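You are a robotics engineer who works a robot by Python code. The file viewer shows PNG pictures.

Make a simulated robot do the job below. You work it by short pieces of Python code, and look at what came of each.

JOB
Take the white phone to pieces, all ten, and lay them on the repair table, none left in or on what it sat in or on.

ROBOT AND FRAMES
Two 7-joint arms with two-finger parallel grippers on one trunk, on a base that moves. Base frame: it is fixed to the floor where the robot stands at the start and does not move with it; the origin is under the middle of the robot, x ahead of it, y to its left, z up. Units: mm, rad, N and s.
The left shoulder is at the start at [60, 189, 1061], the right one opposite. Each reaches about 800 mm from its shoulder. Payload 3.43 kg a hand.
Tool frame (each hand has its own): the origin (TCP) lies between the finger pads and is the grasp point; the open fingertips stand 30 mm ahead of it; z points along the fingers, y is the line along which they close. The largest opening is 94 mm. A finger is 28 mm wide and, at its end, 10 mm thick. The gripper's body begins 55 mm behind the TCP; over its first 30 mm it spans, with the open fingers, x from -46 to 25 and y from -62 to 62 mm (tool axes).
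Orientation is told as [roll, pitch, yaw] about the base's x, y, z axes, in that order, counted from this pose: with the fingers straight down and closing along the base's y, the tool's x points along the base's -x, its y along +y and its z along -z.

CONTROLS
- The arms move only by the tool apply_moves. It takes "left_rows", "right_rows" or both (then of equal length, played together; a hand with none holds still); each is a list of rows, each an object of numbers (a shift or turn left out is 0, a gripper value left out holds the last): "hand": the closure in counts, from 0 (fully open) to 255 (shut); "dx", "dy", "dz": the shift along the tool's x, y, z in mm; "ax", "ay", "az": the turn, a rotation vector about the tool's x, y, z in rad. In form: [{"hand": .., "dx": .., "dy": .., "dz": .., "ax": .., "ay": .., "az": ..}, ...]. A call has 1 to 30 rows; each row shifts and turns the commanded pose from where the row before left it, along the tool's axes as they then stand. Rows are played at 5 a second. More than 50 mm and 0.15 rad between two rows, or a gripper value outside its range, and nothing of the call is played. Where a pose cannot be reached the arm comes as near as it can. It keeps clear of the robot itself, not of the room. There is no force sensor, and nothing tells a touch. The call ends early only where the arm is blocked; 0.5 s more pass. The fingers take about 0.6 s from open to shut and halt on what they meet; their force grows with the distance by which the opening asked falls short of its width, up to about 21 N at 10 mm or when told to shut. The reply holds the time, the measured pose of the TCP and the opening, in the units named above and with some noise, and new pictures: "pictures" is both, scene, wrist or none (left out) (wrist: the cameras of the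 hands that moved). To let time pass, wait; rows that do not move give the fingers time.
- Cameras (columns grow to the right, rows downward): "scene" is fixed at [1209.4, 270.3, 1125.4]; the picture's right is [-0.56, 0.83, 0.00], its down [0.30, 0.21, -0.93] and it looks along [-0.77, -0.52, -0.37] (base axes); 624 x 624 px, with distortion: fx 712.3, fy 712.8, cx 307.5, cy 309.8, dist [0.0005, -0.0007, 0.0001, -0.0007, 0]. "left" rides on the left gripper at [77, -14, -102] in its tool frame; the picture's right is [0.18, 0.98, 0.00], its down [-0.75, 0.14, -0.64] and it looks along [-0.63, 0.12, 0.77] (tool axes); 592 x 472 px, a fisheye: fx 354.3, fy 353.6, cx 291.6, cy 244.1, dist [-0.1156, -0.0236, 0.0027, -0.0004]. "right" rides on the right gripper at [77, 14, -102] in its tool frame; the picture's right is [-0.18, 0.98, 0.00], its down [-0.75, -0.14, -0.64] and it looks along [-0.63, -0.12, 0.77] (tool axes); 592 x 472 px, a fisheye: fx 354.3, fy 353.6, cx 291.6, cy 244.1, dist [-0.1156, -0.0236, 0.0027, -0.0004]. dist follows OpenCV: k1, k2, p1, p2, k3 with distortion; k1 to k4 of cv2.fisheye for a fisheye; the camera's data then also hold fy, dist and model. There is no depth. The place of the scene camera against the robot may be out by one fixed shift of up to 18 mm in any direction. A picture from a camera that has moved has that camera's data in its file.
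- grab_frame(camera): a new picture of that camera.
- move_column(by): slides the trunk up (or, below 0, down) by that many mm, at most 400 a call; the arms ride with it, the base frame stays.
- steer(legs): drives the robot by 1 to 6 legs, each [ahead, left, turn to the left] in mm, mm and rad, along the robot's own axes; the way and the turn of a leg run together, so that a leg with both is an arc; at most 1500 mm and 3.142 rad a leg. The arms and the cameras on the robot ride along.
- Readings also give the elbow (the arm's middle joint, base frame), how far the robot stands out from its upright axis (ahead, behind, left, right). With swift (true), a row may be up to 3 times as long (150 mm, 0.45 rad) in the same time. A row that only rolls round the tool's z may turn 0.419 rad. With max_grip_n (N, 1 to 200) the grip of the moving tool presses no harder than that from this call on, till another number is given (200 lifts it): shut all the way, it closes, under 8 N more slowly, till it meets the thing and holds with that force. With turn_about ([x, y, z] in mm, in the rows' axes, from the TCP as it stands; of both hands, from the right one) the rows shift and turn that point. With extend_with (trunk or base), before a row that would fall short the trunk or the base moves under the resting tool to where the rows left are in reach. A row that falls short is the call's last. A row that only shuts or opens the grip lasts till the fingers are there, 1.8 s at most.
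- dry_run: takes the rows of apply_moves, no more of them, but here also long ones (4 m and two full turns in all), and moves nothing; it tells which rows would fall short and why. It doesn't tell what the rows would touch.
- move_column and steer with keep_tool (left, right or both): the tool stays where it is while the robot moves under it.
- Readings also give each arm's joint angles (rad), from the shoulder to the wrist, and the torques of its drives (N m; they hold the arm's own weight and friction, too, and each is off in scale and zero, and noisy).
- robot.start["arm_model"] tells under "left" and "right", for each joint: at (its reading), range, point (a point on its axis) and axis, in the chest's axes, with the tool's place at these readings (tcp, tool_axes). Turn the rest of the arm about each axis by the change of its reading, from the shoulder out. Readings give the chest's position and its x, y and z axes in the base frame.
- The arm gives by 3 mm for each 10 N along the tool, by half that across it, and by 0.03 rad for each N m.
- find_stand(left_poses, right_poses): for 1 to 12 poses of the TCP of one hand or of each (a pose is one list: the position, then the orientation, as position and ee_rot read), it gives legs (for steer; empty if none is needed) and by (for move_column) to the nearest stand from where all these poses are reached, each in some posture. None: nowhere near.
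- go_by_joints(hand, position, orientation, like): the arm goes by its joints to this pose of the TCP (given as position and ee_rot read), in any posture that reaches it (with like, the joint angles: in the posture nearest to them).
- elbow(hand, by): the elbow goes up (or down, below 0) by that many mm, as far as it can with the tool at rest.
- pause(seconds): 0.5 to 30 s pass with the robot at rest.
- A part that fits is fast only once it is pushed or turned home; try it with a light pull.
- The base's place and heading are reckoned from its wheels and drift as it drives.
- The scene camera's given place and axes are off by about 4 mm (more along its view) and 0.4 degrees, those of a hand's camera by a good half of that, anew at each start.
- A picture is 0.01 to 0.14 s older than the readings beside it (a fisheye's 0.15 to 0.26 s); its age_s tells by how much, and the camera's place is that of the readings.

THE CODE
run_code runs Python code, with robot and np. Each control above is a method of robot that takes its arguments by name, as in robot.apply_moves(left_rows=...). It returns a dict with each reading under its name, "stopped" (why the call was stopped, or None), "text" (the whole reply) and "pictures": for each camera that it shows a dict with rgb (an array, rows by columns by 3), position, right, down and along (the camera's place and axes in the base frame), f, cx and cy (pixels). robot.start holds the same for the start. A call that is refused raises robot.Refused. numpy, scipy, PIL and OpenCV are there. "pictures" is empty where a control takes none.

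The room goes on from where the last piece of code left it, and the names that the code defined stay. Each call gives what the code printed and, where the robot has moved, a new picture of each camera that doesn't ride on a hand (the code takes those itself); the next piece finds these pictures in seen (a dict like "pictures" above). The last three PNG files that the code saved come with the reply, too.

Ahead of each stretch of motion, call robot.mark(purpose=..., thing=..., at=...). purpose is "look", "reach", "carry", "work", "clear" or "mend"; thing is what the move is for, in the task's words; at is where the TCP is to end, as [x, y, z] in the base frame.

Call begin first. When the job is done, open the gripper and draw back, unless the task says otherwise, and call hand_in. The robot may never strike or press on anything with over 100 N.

Request:
begin()

```text
The code runs in /workdir/runs/start0.
clock: 0.0
left_position: [409.3, 56.1, 1006.8]
left_ee_rot: [0.001, 0.0, 0.0]
left_finger_gap: 93.8
left_joint angles: [-0.363, 0.216, 0.23, 1.752, 0.0, 0.942, 0.363]
left_joint torques: [0.22, -9.83, -8.21, -4.17, 0.04, 0.02, 0.07]
left_elbow: [186.1, 140.9, 1342.5]
right_position: [288.6, -295.9, 996.7]
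right_ee_rot: [0.001, 0.002, 0.0]
right_finger_gap: 94.0
right_joint angles: [0.436, -0.194, 0.384, 2.15, 0.0, 0.801, -0.436]
right_joint torques: [-0.1, -3.19, -5.77, -4.68, 0.05, -0.05, 0.01]
right_elbow: [91.0, -204.4, 1365.5]
trunk travel left (down, up): [-633.0, 357.0]
robot x, y, heading: [-1.0, 0.6, 0.001]
stands out: [460.0, 230.0, 273.0, 358.0]
chest position: [1.2, -0.2, 1060.0]
chest axes: [[1.0, 0.0, -0.0009], [0.0, 1.0, 0.0005], [0.0009, -0.0005, 1.0]]
at 0 s; pictures: scene
```

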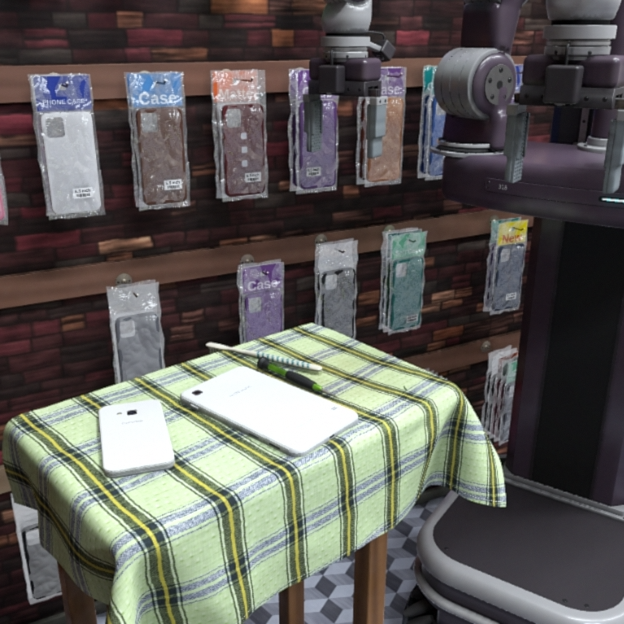

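```python
import numpy as np, cv2
from PIL import Image
print(robot.start.keys())
print(robot.start['text'])
print(robot.start['arm_model'])
for k,v in robot.start['pictures'].items():
    print(k,{a:b for a,b in v.items() if a!='rgb'})
sc=robot.start['pictures']['scene']['rgb']
Image.fromarray(sc[300:520,60:400]).resize((1360,880),Image.BICUBIC).save('sc.png')
for c in ['left','right']:
    r=robot.grab_frame(camera=c)
    p=r['pictures'][c]
    print(c,{a:b for a,b in p.items() if a!='rgb'})
    Image.fromarray(p['rgb']).resize((1184,944),Image.BICUBIC).save(c+'.png')
print(r.keys())
```

```text
dict_keys(['stopped', 'text', 'clock', 'left_position', 'left_ee_rot', 'left_finger_gap', 'left_joint angles', 'left_joint torques', 'left_elbow', 'right_position', 'right_ee_rot', 'right_finger_gap', 'right_joint angles', 'right_joint torques', 'right_elbow', 'trunk travel left (down, up)', 'robot x, y, heading', 'stands out', 'chest position', 'chest axes', 'pictures', 'arm_model'])
clock: 0.0
left_position: [409.3, 56.1, 1006.8]
left_ee_rot: [0.001, 0.0, 0.0]
left_finger_gap: 93.8
left_joint angles: [-0.363, 0.216, 0.23, 1.752, 0.0, 0.942, 0.363]
left_joint torques: [0.22, -9.83, -8.21, -4.17, 0.04, 0.02, 0.07]
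left_elbow: [186.1, 140.9, 1342.5]
right_position: [288.6, -295.9, 996.7]
right_ee_rot: [0.001, 0.002, 0.0]
right_finger_gap: 94.0
right_joint angles: [0.436, -0.194, 0.384, 2.15, 0.0, 0.801, -0.436]
right_joint torques: [-0.1, -3.19, -5.77, -4.68, 0.05, -0.05, 0.01]
right_elbow: [91.0, -204.4, 1365.5]
trunk travel left (down, up): [-633.0, 357.0]
robot x, y, heading: [-1.0, 0.6, 0.001]
stands out: [460.0, 230.0, 273.0, 358.0]
chest position: [1.2, -0.2, 1060.0]
chest axes: [[1.0, 0.0, -0.0009], [0.0, 1.0, 0.0005], [0.0009, -0.0005, 1.0]]
{'left': {'at': [-0.3625, 0.2166, 0.22969, 1.75196, 0.0, 0.94335, 0.3625], 'range': [[-2.25147, 2.25147], [-0.31416, 2.70526], [-0.45379, 1.65806], [0.03491, 2.56563], [-2.86234, 2.86234], [-2.00713, 0.95993], [-3.00197, 3.00197]], 'point': [[59.2, 189.4, -99.7], [59.1, 189.4, 0.3], [90.9, 177.4, 155.4], [184.1, 142.1, 283.8], [268.6, 110.0, 261.1], [408.0, 57.1, 153.3], [408.0, 57.1, 83.3]], 'axis': [[-0.0009, 0.0005, 1.0], [0.3546, 0.935, -0.0002], [0.3546, 0.935, -0.0002], [0.3546, 0.935, -0.0002], [-0.7574, 0.2874, 0.5862], [0.3546, 0.935, -0.0002], [-0.0009, 0.0005, 1.0]], 'slides': [False, False, False, False, False, False, False], 'tcp': [408.1, 57.0, -51.7], 'tool_axes': [[-1.0, 0.0, -0.0009], [0.0, 1.0, -0.0005], [0.0009, -0.0005, -1.0]]}, 'right': {'at': [0.43633, -0.19321, 0.3831, 2.15094, 0.0, 0.80058, -0.43651], 'range': [[-2.25147, 2.25147], [-0.31416, 2.70526], [-0.45379, 1.65806], [0.03491, 2.56563], [-2.86234, 2.86234], [-2.00713, 0.95993], [-3.00197, 3.00197]], 'point': [[59.2, -188.3, -99.4], [59.1, -188.3, 0.6], [31.3, -175.3, 156.3], [89.2, -202.3, 305.8], [167.5, -238.8, 270.5], [287.2, -294.6, 142.5], [287.3, -294.7, 72.5]], 'axis': [[0.0009, -0.0005, -1.0], [0.4227, 0.9063, -0.0001], [0.4227, 0.9063, -0.0001], [0.4227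, 0.9063, -0.0001], [0.6511, -0.3038, -0.6955], [0.4227, 0.9063, -0.0001], [0.0008, -0.0005, -1.0]], 'slides': [False, False, False, False, False, False, False], 'tcp': [287.4, -294.7, -62.5], 'tool_axes': [[-1.0, 0.0, -0.0008], [0.0, 1.0, -0.0005], [0.0008, -0.0005, -1.0]]}}
scene {'position': array([1209.4,  270.3, 1125.4]), 'right': array([-0.5619,  0.8272,  0.    ]), 'down': array([ 0.3028,  0.2057, -0.9306]), 'along': array([-0.7698, -0.5229, -0.366 ]), 'f': 712.3, 'cx': 307.5, 'cy': 309.8, 'fy': 712.8, 'dist': array([ 0.0005, -0.0007,  0.0001, -0.0007,  0.    ]), 'model': 'radial', 'age_s': 0.046}
right {'position': array([ 211.4, -283.1, 1098.7]), 'right': array([0.185 , 0.9827, 0.0011]), 'down': array([ 0.7538, -0.1426,  0.6416]), 'along': array([ 0.6306, -0.1178, -0.7671]), 'f': 354.3, 'cx': 291.6, 'cy': 244.1, 'fy': 353.6, 'dist': array([-0.1156, -0.0236,  0.0027, -0.0004]), 'model': 'fisheye', 'age_s': 0.239}
left {'position': array([ 333.9,   41.5, 1109.5]), 'right': array([-0.1843,  0.9829,  0.0013]), 'down': array([0.7544, 0.1406, 0.6412]), 'along': array([ 0.63  ,  0.1191, -0.7673]), 'f': 354.3, 'cx': 291.6, 'cy': 244.1, 'fy': 353.6, 'dist': array([-0.1156, -0.0236,  0.0027, -0.0004]), 'model': 'fisheye', 'age_s': 0.232}
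left {'position': array([ 333.9,   41.5, 1109.5]), 'right': array([-0.1843,  0.9829,  0.0013]), 'down': array([0.7544, 0.1406, 0.6412]), 'along': array([ 0.63  ,  0.1191, -0.7673]), 'f': 354.3, 'cx': 291.6, 'cy': 244.1, 'fy': 353.6, 'dist': array([-0.1156, -0.0236,  0.0027, -0.0004]), 'model': 'fisheye', 'age_s': 0.232}
right {'position': array([ 211.4, -283.1, 1098.7]), 'right': array([0.185 , 0.9827, 0.0011]), 'down': array([ 0.7538, -0.1426,  0.6416]), 'along': array([ 0.6306, -0.1178, -0.7671]), 'f': 354.3, 'cx': 291.6, 'cy': 244.1, 'fy': 353.6, 'dist': array([-0.1156, -0.0236,  0.0027, -0.0004]), 'model': 'fisheye', 'age_s': 0.239}
dict_keys(['stopped', 'text', 'taken', 'pictures'])
at 0 s; pictures: sc.png, left.png, right.png
```

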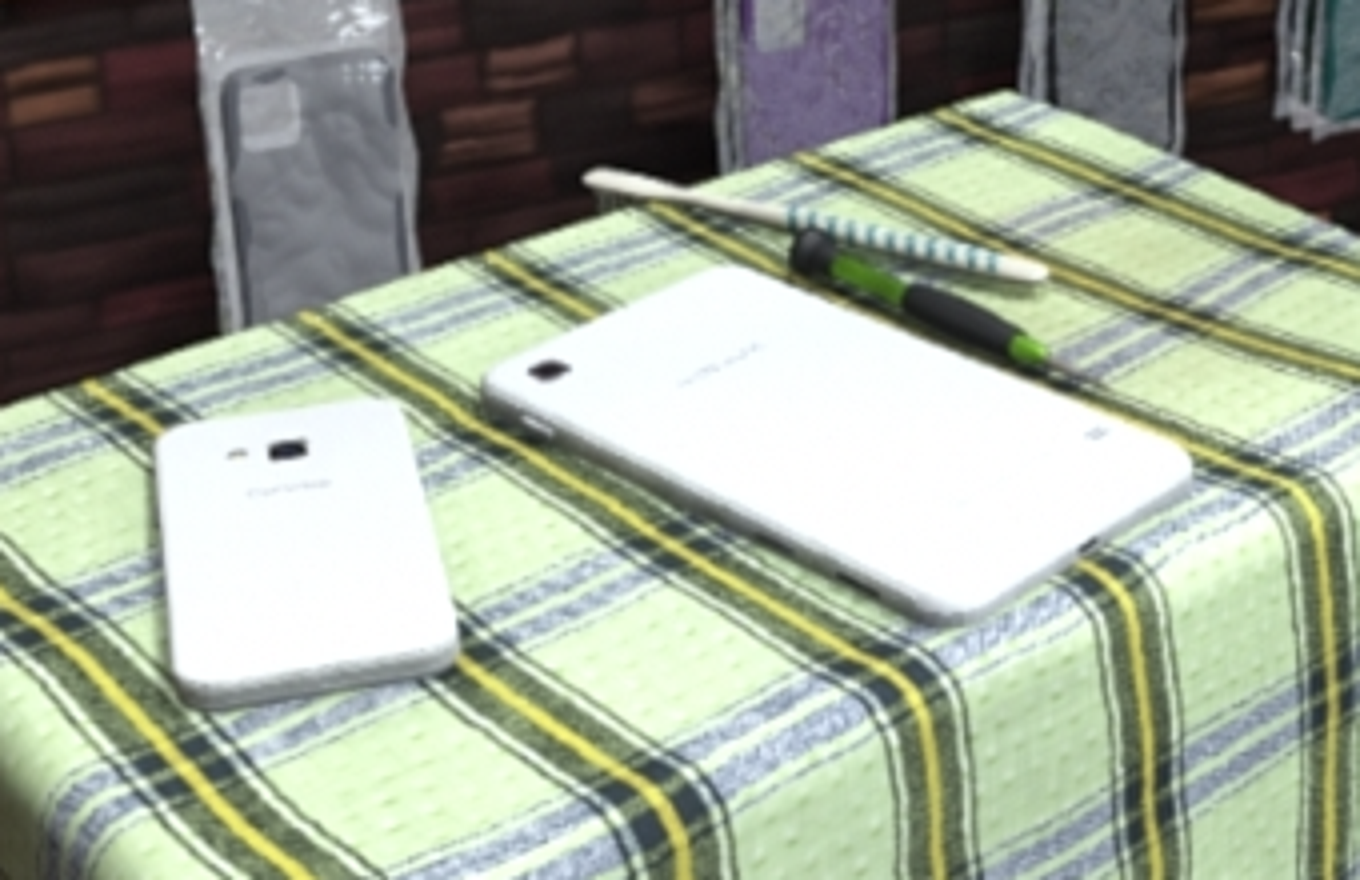

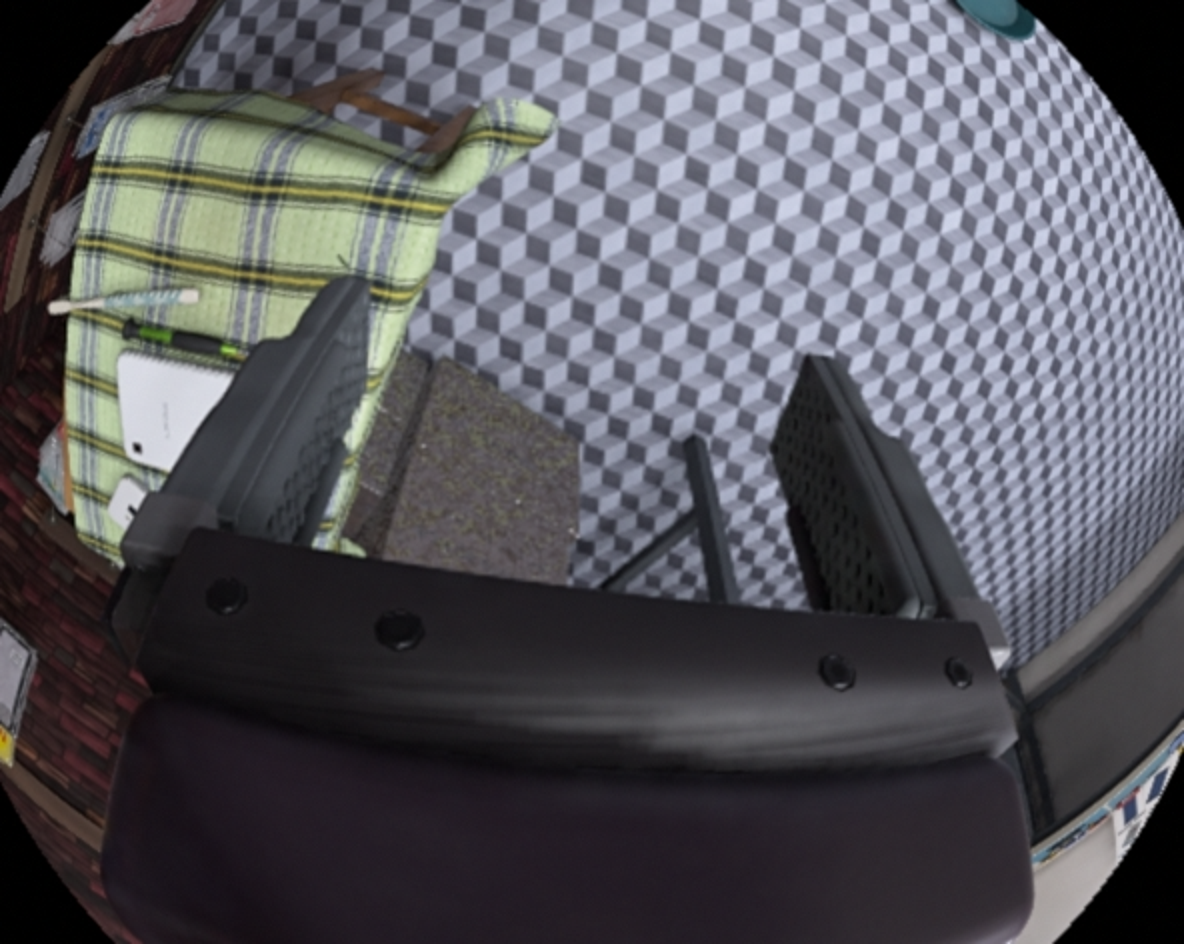

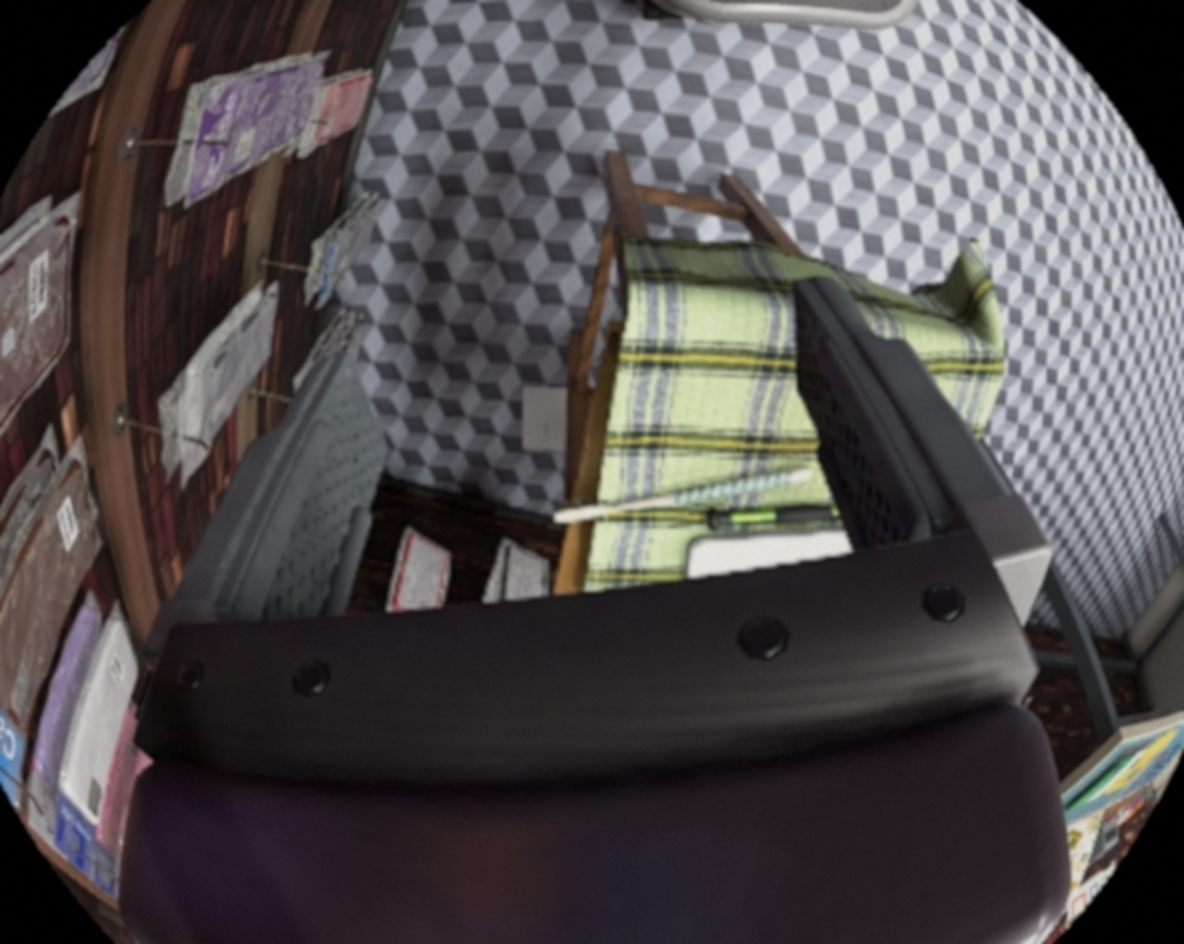

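```python
from scipy.spatial.transform import Rotation as Rot
def ray(p,u,v):
    K=np.array([[p['f'],0,p['cx']],[0,p['fy'],p['cy']],[0,0,1]])
    if p['model']=='fisheye':
        xd=np.array([(u-p['cx'])/p['f'],(v-p['cy'])/p['fy']]); td=np.linalg.norm(xd); k=p['dist']; t=td
        for i in range(50):
            f=t*(1+k[0]*t**2+k[1]*t**4+k[2]*t**6+k[3]*t**8)-td
            df=1+3*k[0]*t**2+5*k[1]*t**4+7*k[2]*t**6+9*k[3]*t**8
            t-=f/df
        d=np.array([*(np.sin(t)*xd/max(td,1e-9)),np.cos(t)])
    else:
        x=cv2.undistortPoints(np.array([[[u,v]]],float),K,np.array(p['dist']))[0,0]; d=np.array([x[0],x[1],1.])
    w=d[0]*np.array(p['right'])+d[1]*np.array(p['down'])+d[2]*np.array(p['along'])
    return w/np.linalg.norm(w)
def proj(p,X):
    X=np.asarray(X,float); sh=X.shape[:-1]; X=X.reshape(-1,3)-p['position']
    c=X@np.array([p['right'],p['down'],p['along']]).T
    if p['model']=='fisheye':
        r=np.hypot(c[:,0],c[:,1]); t=np.arctan2(r,c[:,2]); k=p['dist']
        td=t*(1+k[0]*t**2+k[1]*t**4+k[2]*t**6+k[3]*t**8)
        x=c[:,0]/np.maximum(r,1e-9)*td; y=c[:,1]/np.maximum(r,1e-9)*td
    else:
        x=c[:,0]/c[:,2]; y=c[:,1]/c[:,2]; k=p['dist']; r2=x*x+y*y
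        s=1+k[0]*r2+k[1]*r2*r2
        x,y=x*s+2*k[2]*x*y+k[3]*(r2+2*x*x), y*s+k[2]*(r2+2*y*y)+2*k[3]*x*y
    return np.stack([x*p['f']+p['cx'],y*p['fy']+p['cy']],-1).reshape(*sh,2)
def onz(p,u,v,z):
    d=ray(p,u,v); o=np.array(p['position']); return o+d*(z-o[2])/d[2]
def tri(*obs):
    A=np.zeros((3,3)); b=np.zeros(3)
    for p,u,v in obs:
        d=ray(p,u,v); M=np.eye(3)-np.outer(d,d); A+=M; b+=M@p['position']
    X=np.linalg.solve(A,b)
    res=[np.linalg.norm(np.cross(X-p['position'],ray(p,u,v))) for p,u,v in obs]
    return X.round(1),np.round(res,1)
def ortho(p,x0,x1,y0,y1,z,s=4,grid=None):
    # top view: image up = +x, image left = +y
    xs=np.arange(x1,x0,-1/s); ys=np.arange(y1,y0,-1/s)
    Y,X=np.meshgrid(ys,xs)
    uv=proj(p,np.stack([X,Y,np.full_like(X,z)],-1)).astype(np.float32)
    im=cv2.remap(p['rgb'],uv[...,0],uv[...,1],cv2.INTER_CUBIC)
    if grid:
        im=im.copy()
        for x in range(int(np.ceil(x0/grid))*grid,int(x1),grid):
            r=int((x1-x)*s); cv2.line(im,(0,r),(12,r),(255,0,0),1); cv2.putText(im,str(x),(14,r+4),0,0.4,(255,0,0),1)
            for y in range(int(np.ceil(y0/grid))*grid,int(y1),grid):
                cv2.drawMarker(im,(int((y1-y)*s),r),(255,0,0),cv2.MARKER_CROSS,5,1)
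        for y in range(int(np.ceil(y0/grid))*grid,int(y1),grid):
            c=int((y1-y)*s); cv2.line(im,(c,0),(c,12),(255,0,0),1); cv2.putText(im,str(y),(c-12,24),0,0.4,(255,0,0),1)
    return im
def save(im,n): Image.fromarray(im).save(n)
def zoom(p,u0,v0,u1,v1,s,n=None):
    im=cv2.resize(p['rgb'][v0:v1,u0:u1],None,fx=s,fy=s,interpolation=cv2.INTER_CUBIC)
    if n: save(im,n)
    return im
S0=robot.start['pictures']['scene']
L0=robot.grab_frame(camera='left')['pictures']['left']
R0=robot.grab_frame(camera='right')['pictures']['right']
def sc(u,v): return (S0,60+(u+.5)/4-.5,300+(v+.5)/4-.5)
def l2(u,v): return (L0,(u+.5)/2-.5,(v+.5)/2-.5)
def r2(u,v): return (R0,(u+.5)/2-.5,(v+.5)/2-.5)
print('tab cam',tri(sc(548,370),l2(137,448)))
print('brush head',tri(sc(587,178),l2(51,308),r2(557,517)))
print('brush tail',tri(sc(1047,273),l2(198,295),r2(810,474)))
print('brush tail LR',tri(l2(198,295),r2(810,474)))
print('brush head LR',tri(l2(51,308),r2(557,517)))
print('driver cap',tri(sc(810,250),l2(130,329),r2(713,519)))
print('phone cam',tri(sc(288,449),l2(133,512)))
```

```text
tab cam (array([ 665.1, -262.2,  730.6]), array([5.5, 5.5]))
brush head (array([ 539.8, -361.6,  721.9]), array([7.4, 3.7, 3.9]))
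brush tail (array([ 526.9, -179.6,  729.2]), array([7.6, 4.5, 4.2]))
brush tail LR (array([ 525.7, -182.6,  734. ]), array([1.2, 1.2]))
brush head LR (array([ 539.8, -363.7,  725.6]), array([0.5, 0.5]))
driver cap (array([ 555.8, -251.4,  729.3]), array([7. , 3.3, 4.2]))
phone cam (array([ 741.5, -289.3,  731.2]), array([5.2, 5.2]))
at 0 s; pictures: none, as the robot has not moved
```

```python
save(ortho(S0,330,950,-450,50,720,s=1.6,grid=50),'a.png')
save(ortho(L0,330,950,-450,50,725,s=1.6,grid=50),'b.png')
zoom(S0,85,390,195,490,10,'c.png');
```

```text
at 0 s; pictures: a.png, b.png, c.png
```

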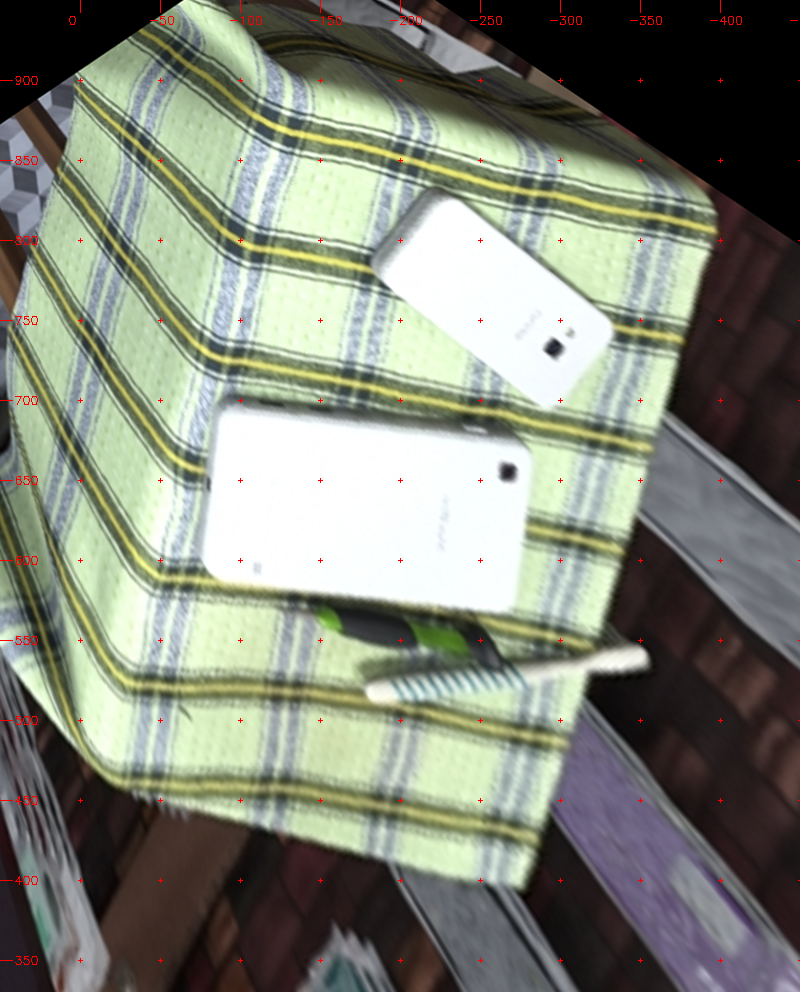

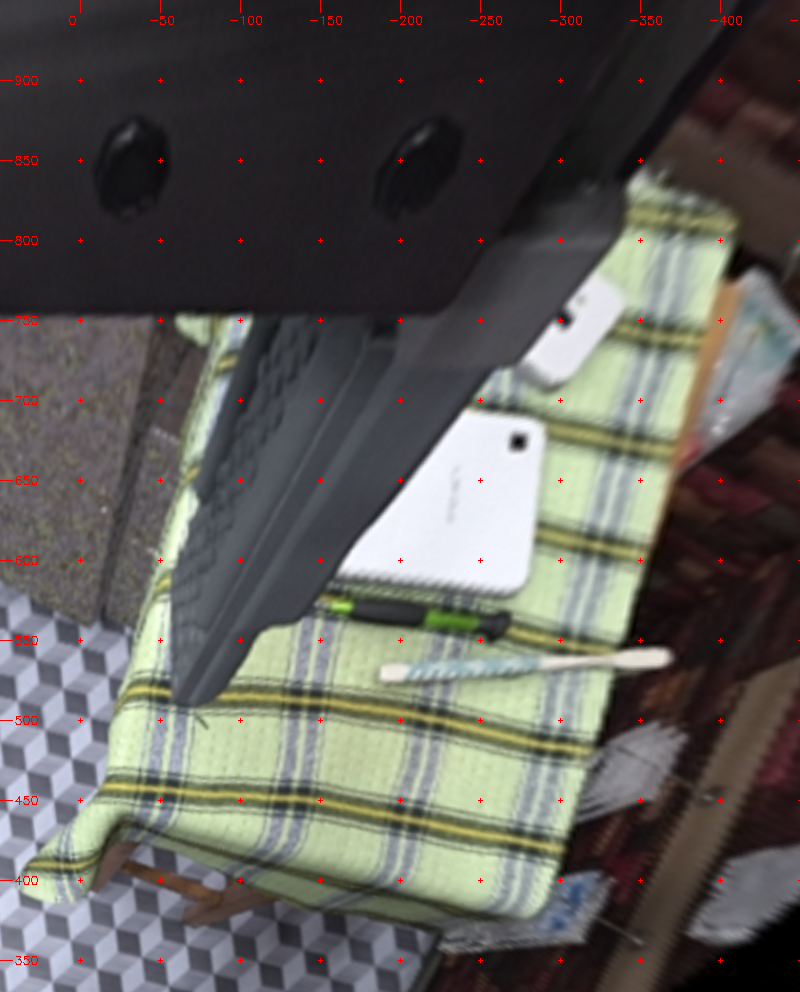

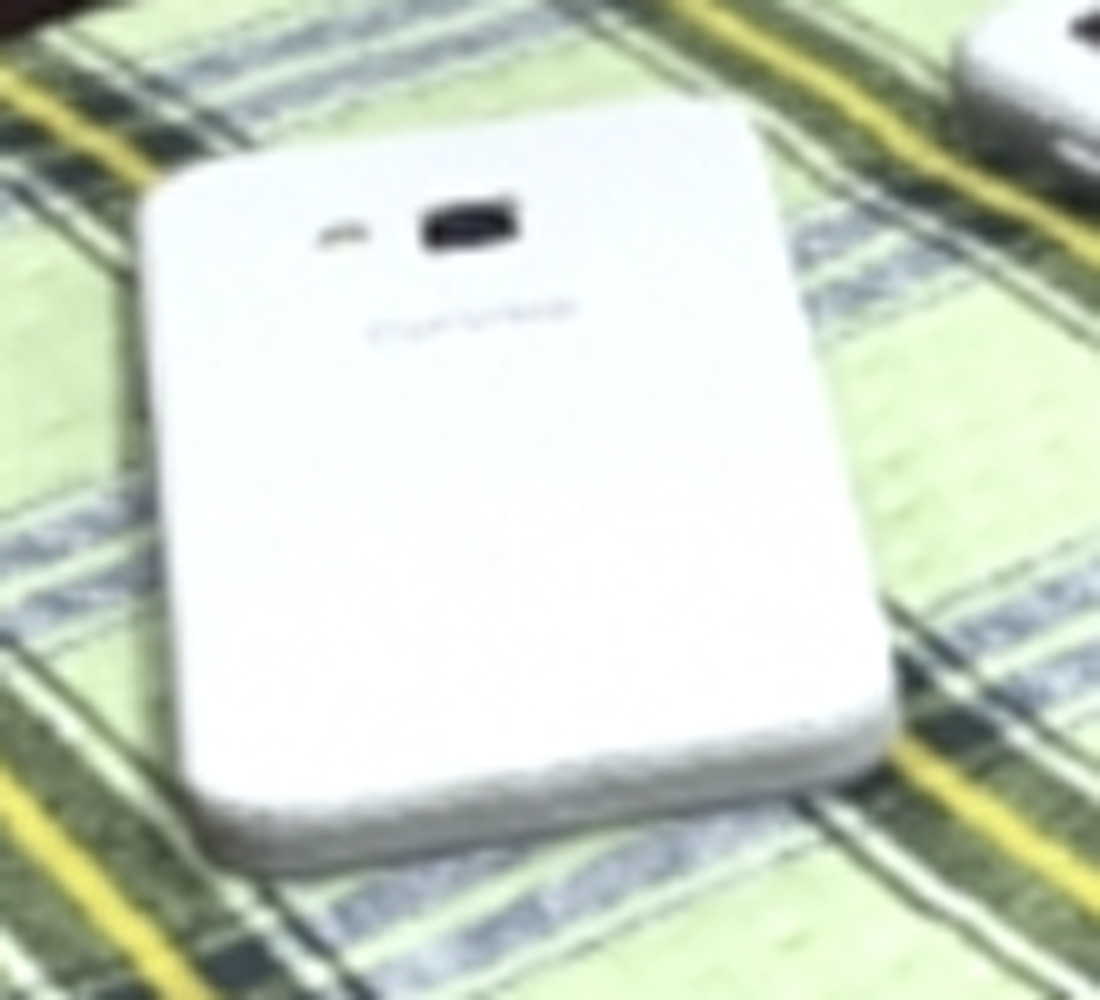

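```python
save(ortho(L0,-200,1400,-800,900,0,s=0.6,grid=100),'a.png')
save(ortho(R0,-200,1400,-800,900,0,s=0.6,grid=100),'b.png')
zoom(S0,0,324,624,624,2,'c.png');
```

```text
at 0 s; pictures: a.png, b.png, c.png
```

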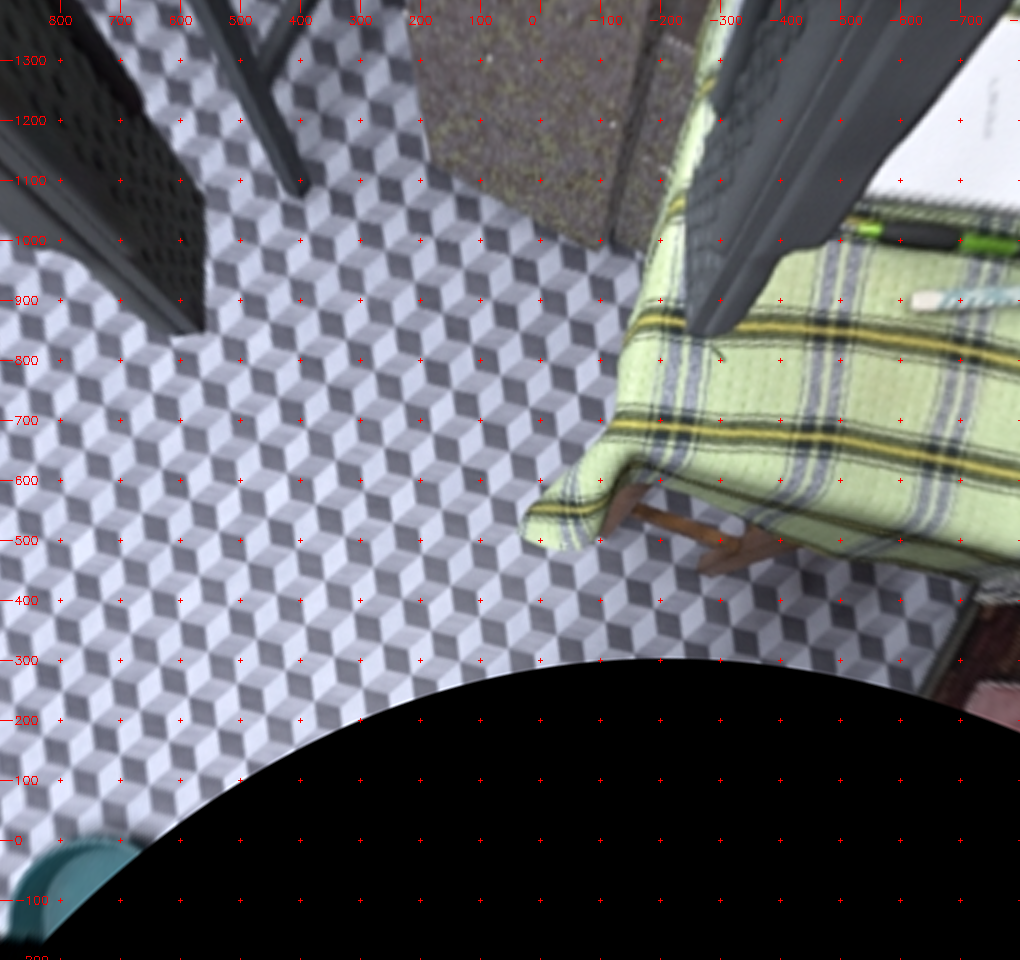

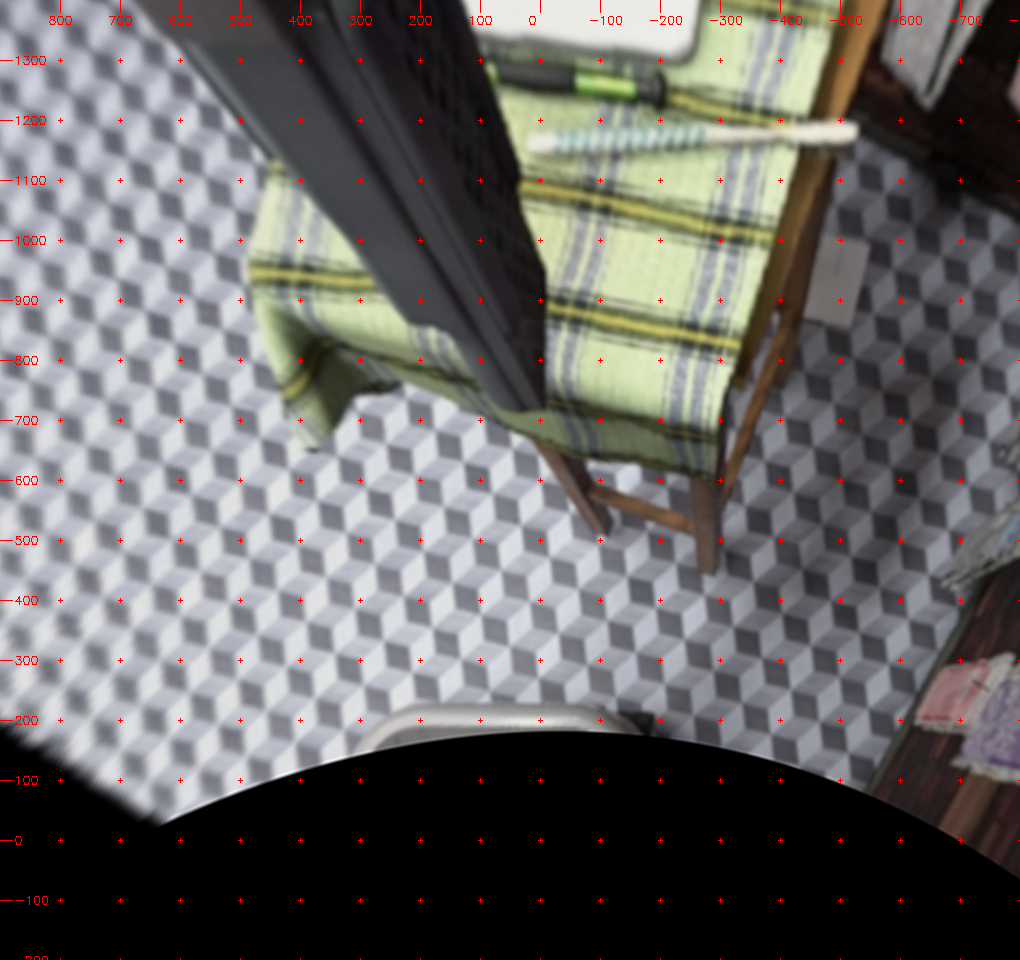

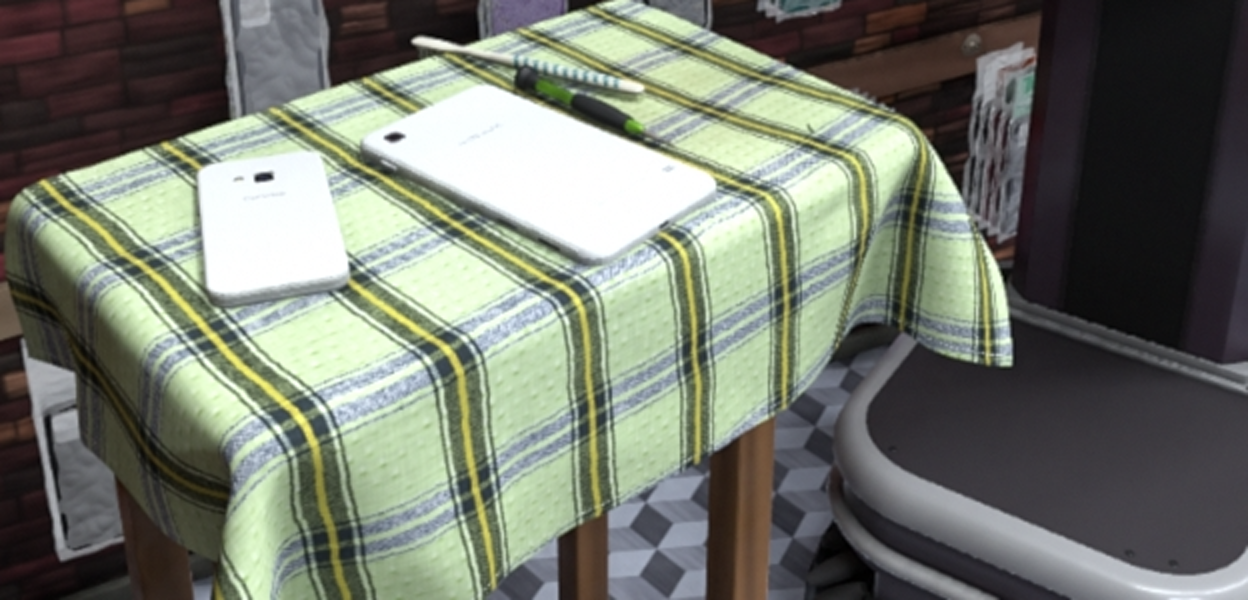

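```python
print('cloth corner',tri((S0,506,506),l2(555,122),r2(975,242)))
th=np.radians(-80); D=np.array([651.,220.]); 
ang=np.arctan2(D[1],D[0])-th/2; Ln=np.linalg.norm(D)*(th/2)/np.sin(th/2)
leg=[float(Ln*np.cos(ang)),float(Ln*np.sin(ang)),float(th)]
print(leg)
robot.mark(purpose='reach',thing='white phone',at=[776,-173,1007])
r=robot.steer(legs=[leg])
print(r['text'])
st=r
L1=robot.grab_frame(camera='left')['pictures']['left']
R1=robot.grab_frame(camera='right')['pictures']['right']
zoom(L1,0,0,592,472,2,'left.png');zoom(R1,0,0,592,472,2,'right.png');
```

```text
cloth corner (array([428.4,  45.4, 551.3]), array([7. , 9.5, 4.8]))
[388.0436524312706, 637.5239489758361, -1.3962634015954636]
clock: 4.2
left_position: [768.8, -165.8, 1007.7]
left_ee_rot: [0.002, 0.003, -1.439]
left_finger_gap: 93.8
left_joint angles: [-0.363, 0.216, 0.229, 1.752, 0.0, 0.944, 0.363]
left_joint torques: [0.36, -9.28, -8.34, -4.15, -0.03, -0.02, 0.11]
left_elbow: [821.6, 63.3, 1347.3]
right_position: [402.4, -93.5, 997.5]
right_ee_rot: [0.002, 0.001, -1.439]
right_finger_gap: 94.0
right_joint angles: [0.435, -0.192, 0.382, 2.15, 0.0, 0.803, -0.435]
right_joint torques: [-0.16, -2.81, -5.8, -4.78, 0.08, -0.01, 0.0]
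right_elbow: [470.5, 113.1, 1364.5]
trunk travel left (down, up): [-633.0, 357.0]
robot x, y, heading: [656.7, 230.1, -1.436]
stands out: [460.0, 262.0, 272.0, 358.0]
chest position: [656.8, 231.2, 1059.5]
chest axes: [[0.132, -0.9913, -0.0006], [0.9913, 0.132, 0.0012], [-0.0011, -0.0007, 1.0]]
cut short: leg 1
at 4 s; pictures: scene, left.png, right.png
```

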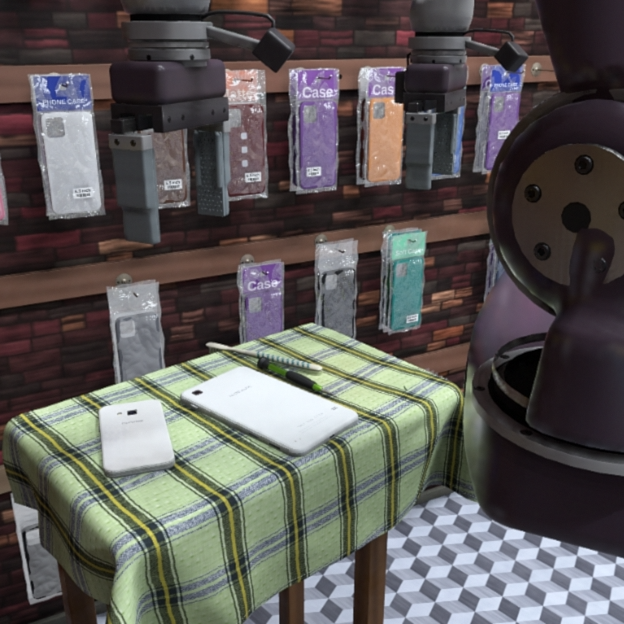

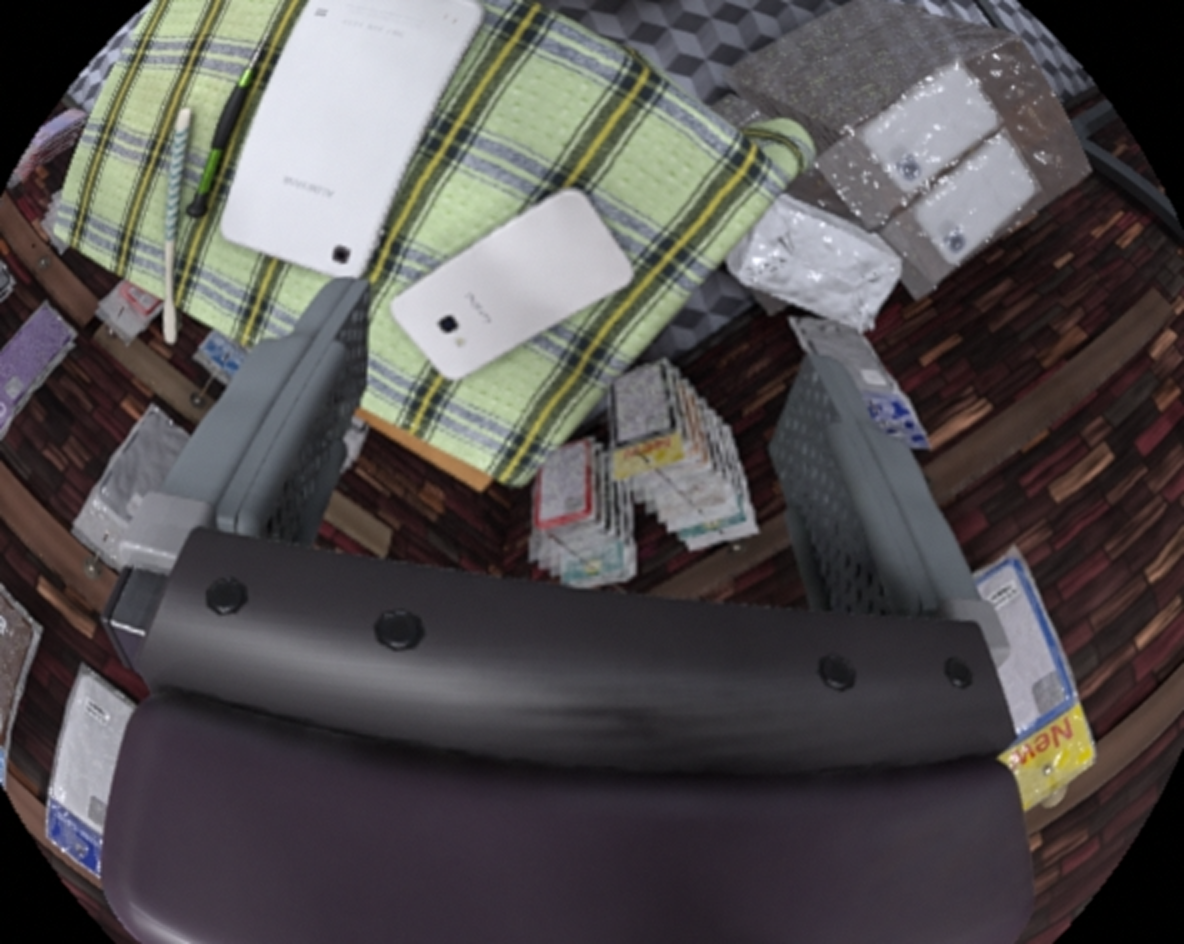

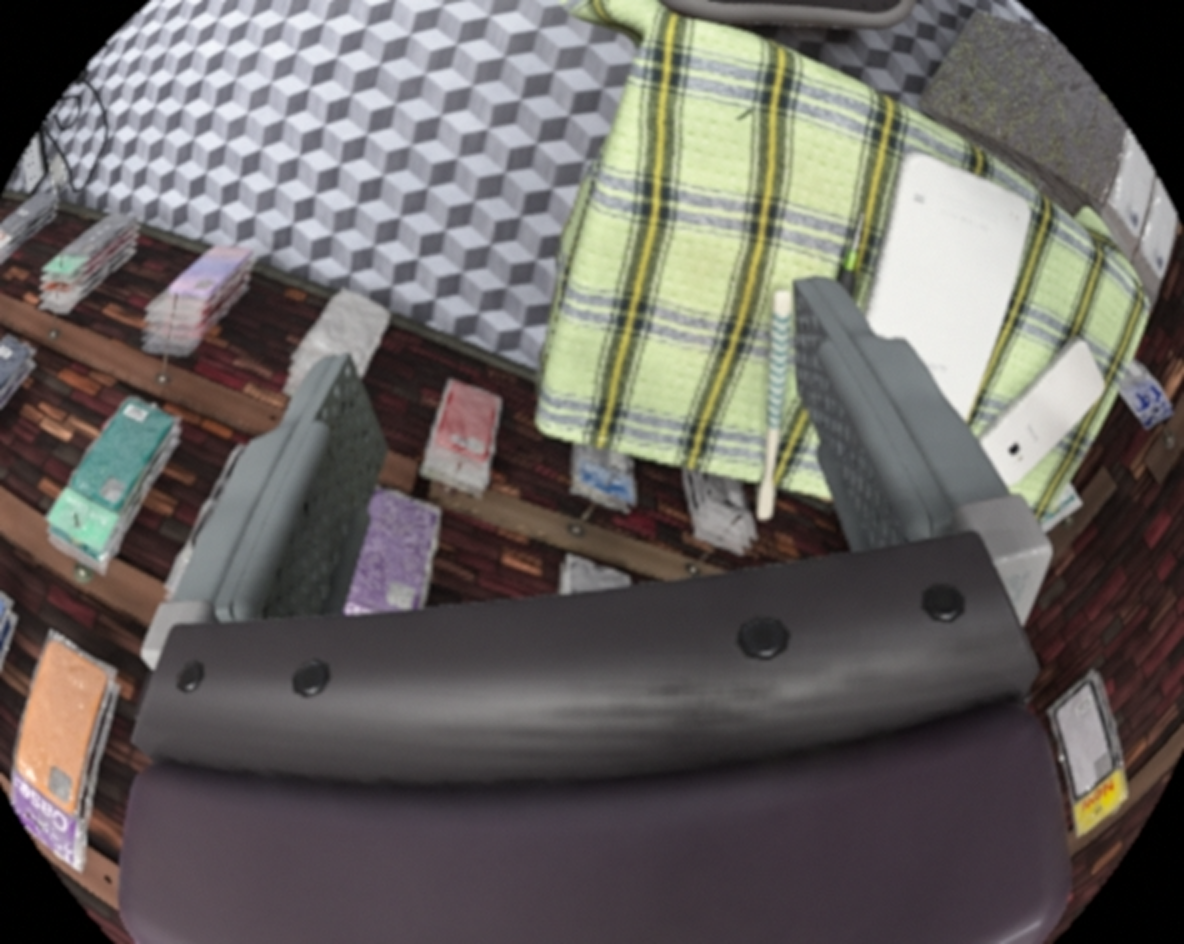

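```python
print(r['stopped'], [k for k in r.keys()])
S1=seen['scene']
a=S0['rgb'][300:624,0:460].astype(float); b=S1['rgb'][300:624,0:460].astype(float)
g=lambda x: cv2.cvtColor(x.astype(np.uint8),cv2.COLOR_RGB2GRAY).astype(np.float32)
print(cv2.phaseCorrelate(g(a),g(b)))
def L(u,v,p=None): return (L1 if p is None else p,(u+.5)/2-.5,(v+.5)/2-.5)
def Rr(u,v): return (R1,(u+.5)/2-.5,(v+.5)/2-.5)
print('phone cam',tri(L(448,324),Rr(1015,449)))
print('brush tail',tri(L(186,109),Rr(783,292)))
print('brush head',tri(L(170,343),Rr(764,520)))
save(ortho(L1,380,920,-420,20,720,s=2,grid=50),'a.png')
save(ortho(R1,380,920,-420,20,720,s=2,grid=50),'b.png')
zoom(L1,180,80,330,200,8,'c.png');
```

```text
None ['stopped', 'text', 'clock', 'left_position', 'left_ee_rot', 'left_finger_gap', 'left_joint angles', 'left_joint torques', 'left_elbow', 'right_position', 'right_ee_rot', 'right_finger_gap', 'right_joint angles', 'right_joint torques', 'right_elbow', 'trunk travel left (down, up)', 'robot x, y, heading', 'stands out', 'chest position', 'chest axes', 'cut short', 'pictures']
((0.13353044964063088, 3.1386133230171254e-05), 0.7786679521019076)
phone cam (array([ 724.5, -290.8,  740.6]), array([1.5, 1.5]))
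brush tail (array([ 514.2, -175.5,  736.7]), array([0.8, 0.8]))
brush head (array([ 520.9, -357.1,  730.8]), array([1.6, 1.6]))
at 4 s; pictures: a.png, b.png, c.png
```

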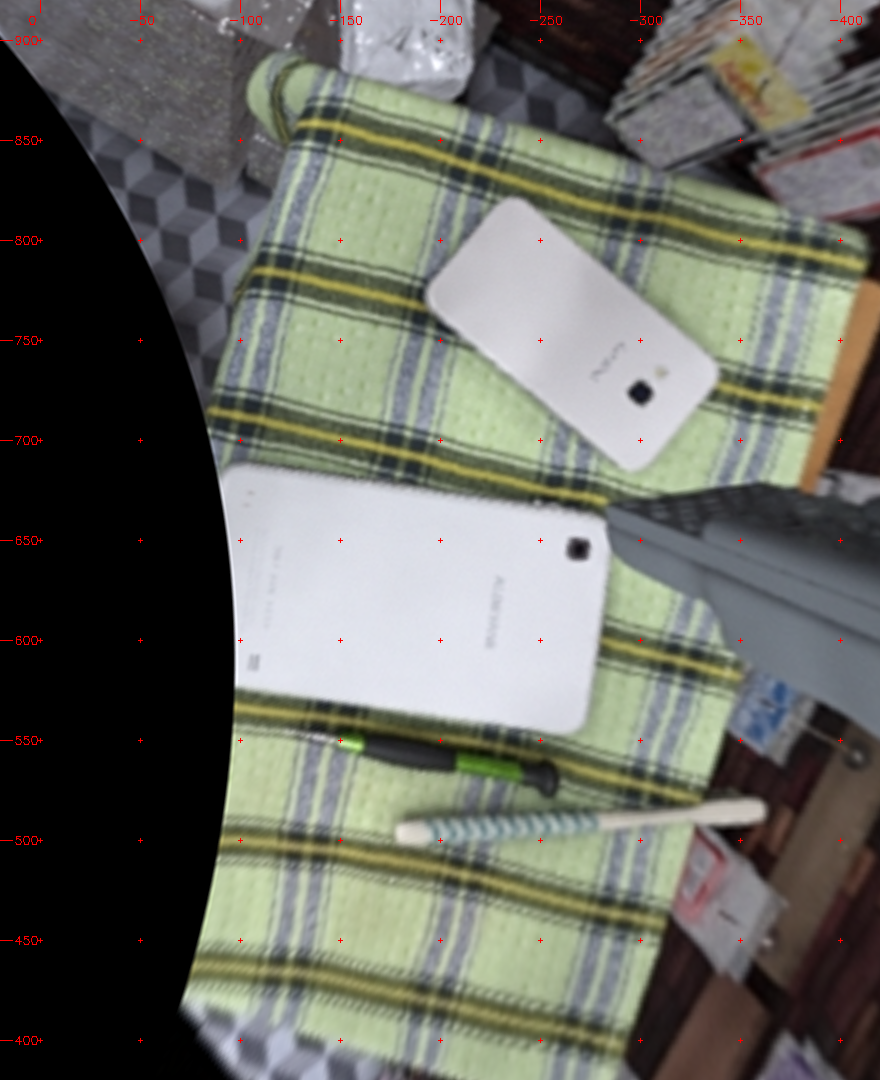

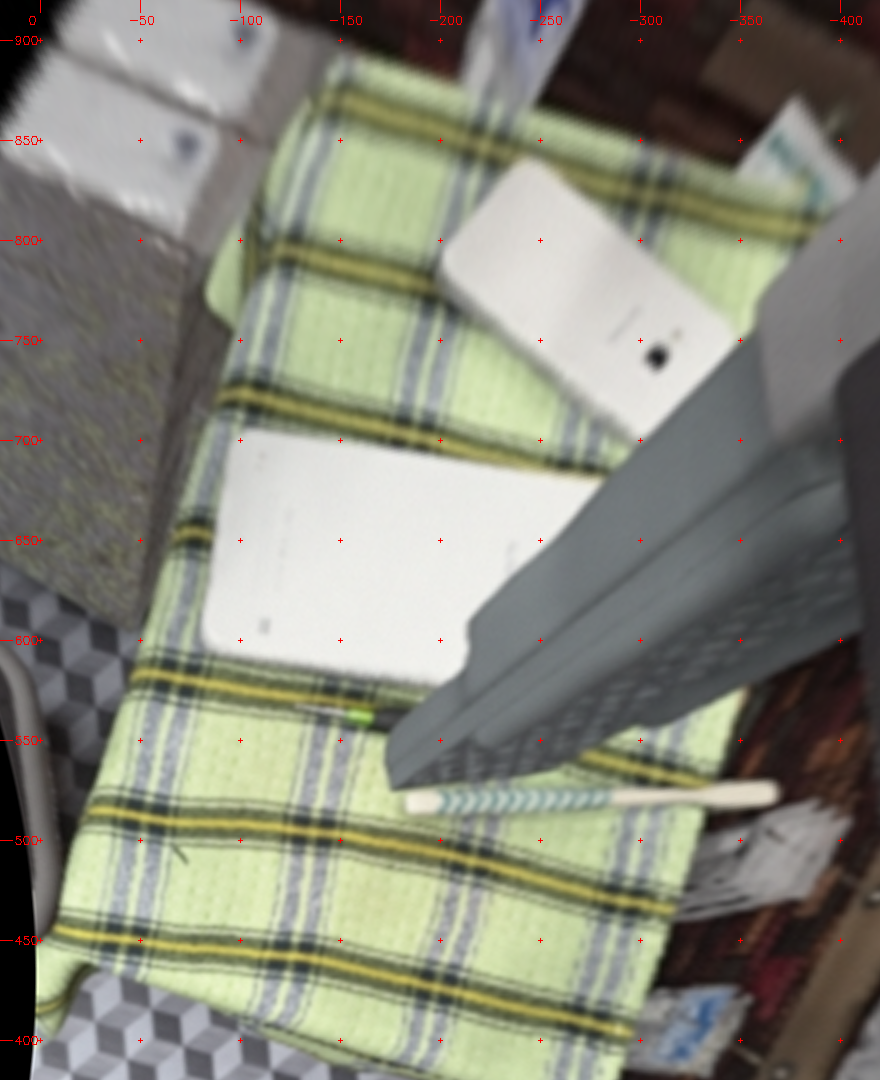

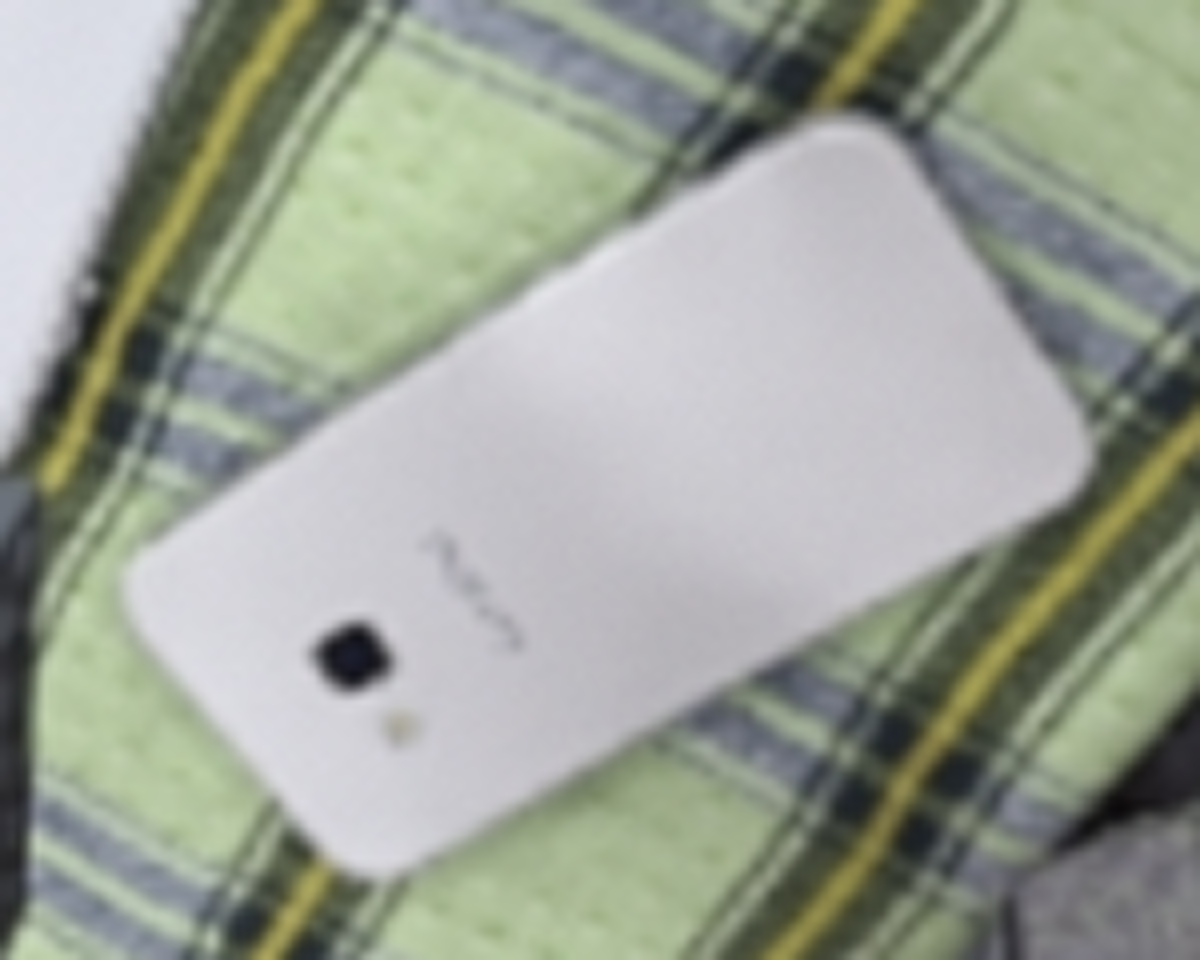

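```python
import time
R00=np.diag([-1.,1,-1])
def rpy2R(e): return Rot.from_euler('xyz',e).as_matrix()@R00
def R2rpy(R): return Rot.from_matrix(R@R00.T).as_euler('xyz')
def pose(h,s=None):
    s=st if s is None else s
    return np.array(s[h+'_position'],float),rpy2R(s[h+'_ee_rot'])
AM=robot.start['arm_model']
def fk(h,q,s=None,allp=False):
    s=st if s is None else s
    m=AM[h]; Rm=np.eye(3); t=np.zeros(3); pts=[]
    for i in range(7):
        a=np.array(m['axis'][i],float); a/=np.linalg.norm(a); p=np.array(m['point'][i])
        pts.append(Rm@p+t)
        Ri=Rot.from_rotvec(a*(q[i]-m['at'][i])).as_matrix()
        t=t+Rm@(p-Ri@p); Rm=Rm@Ri
    P=Rm@np.array(m['tcp'])+t; Rt=Rm@np.array(m['tool_axes']).T
    C=np.array(s['chest axes']).T; c=np.array(s['chest position'])
    if allp: return np.array([C@p+c for p in pts+[P]])
    return C@P+c,C@Rt
for h in ['left','right']:
    P,Rt=fk(h,st[h+'_joint angles']); print(P.round(1),R2rpy(Rt).round(3),pose(h)[0])
def avg(cam,n=8):
    ps=[robot.grab_frame(camera=cam)['pictures'][cam] for i in range(n)]
    p=dict(ps[-1]); p['rgb']=np.mean([q['rgb'] for q in ps],0).round().astype(np.uint8)
    p['std']=np.std([q['rgb'].astype(float) for q in ps],0).mean()
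    return p
Sa=avg('scene',6); print(Sa['std'])
im=zoom(Sa,92,440,182,485,14)
save(im,'a.png')
zoom(R1,480,160,570,255,10,'b.png');
```

```text
[ 767.  -165.8 1008.1] [ 0.000e+00 -1.000e-03 -1.438e+00] [ 768.8 -165.8 1007.7]
[403.  -92.7 996.7] [ 1.000e-03  1.000e-03 -1.439e+00] [402.4 -93.5 997.5]
0.6718206222021234
at 4 s; pictures: a.png, b.png
```

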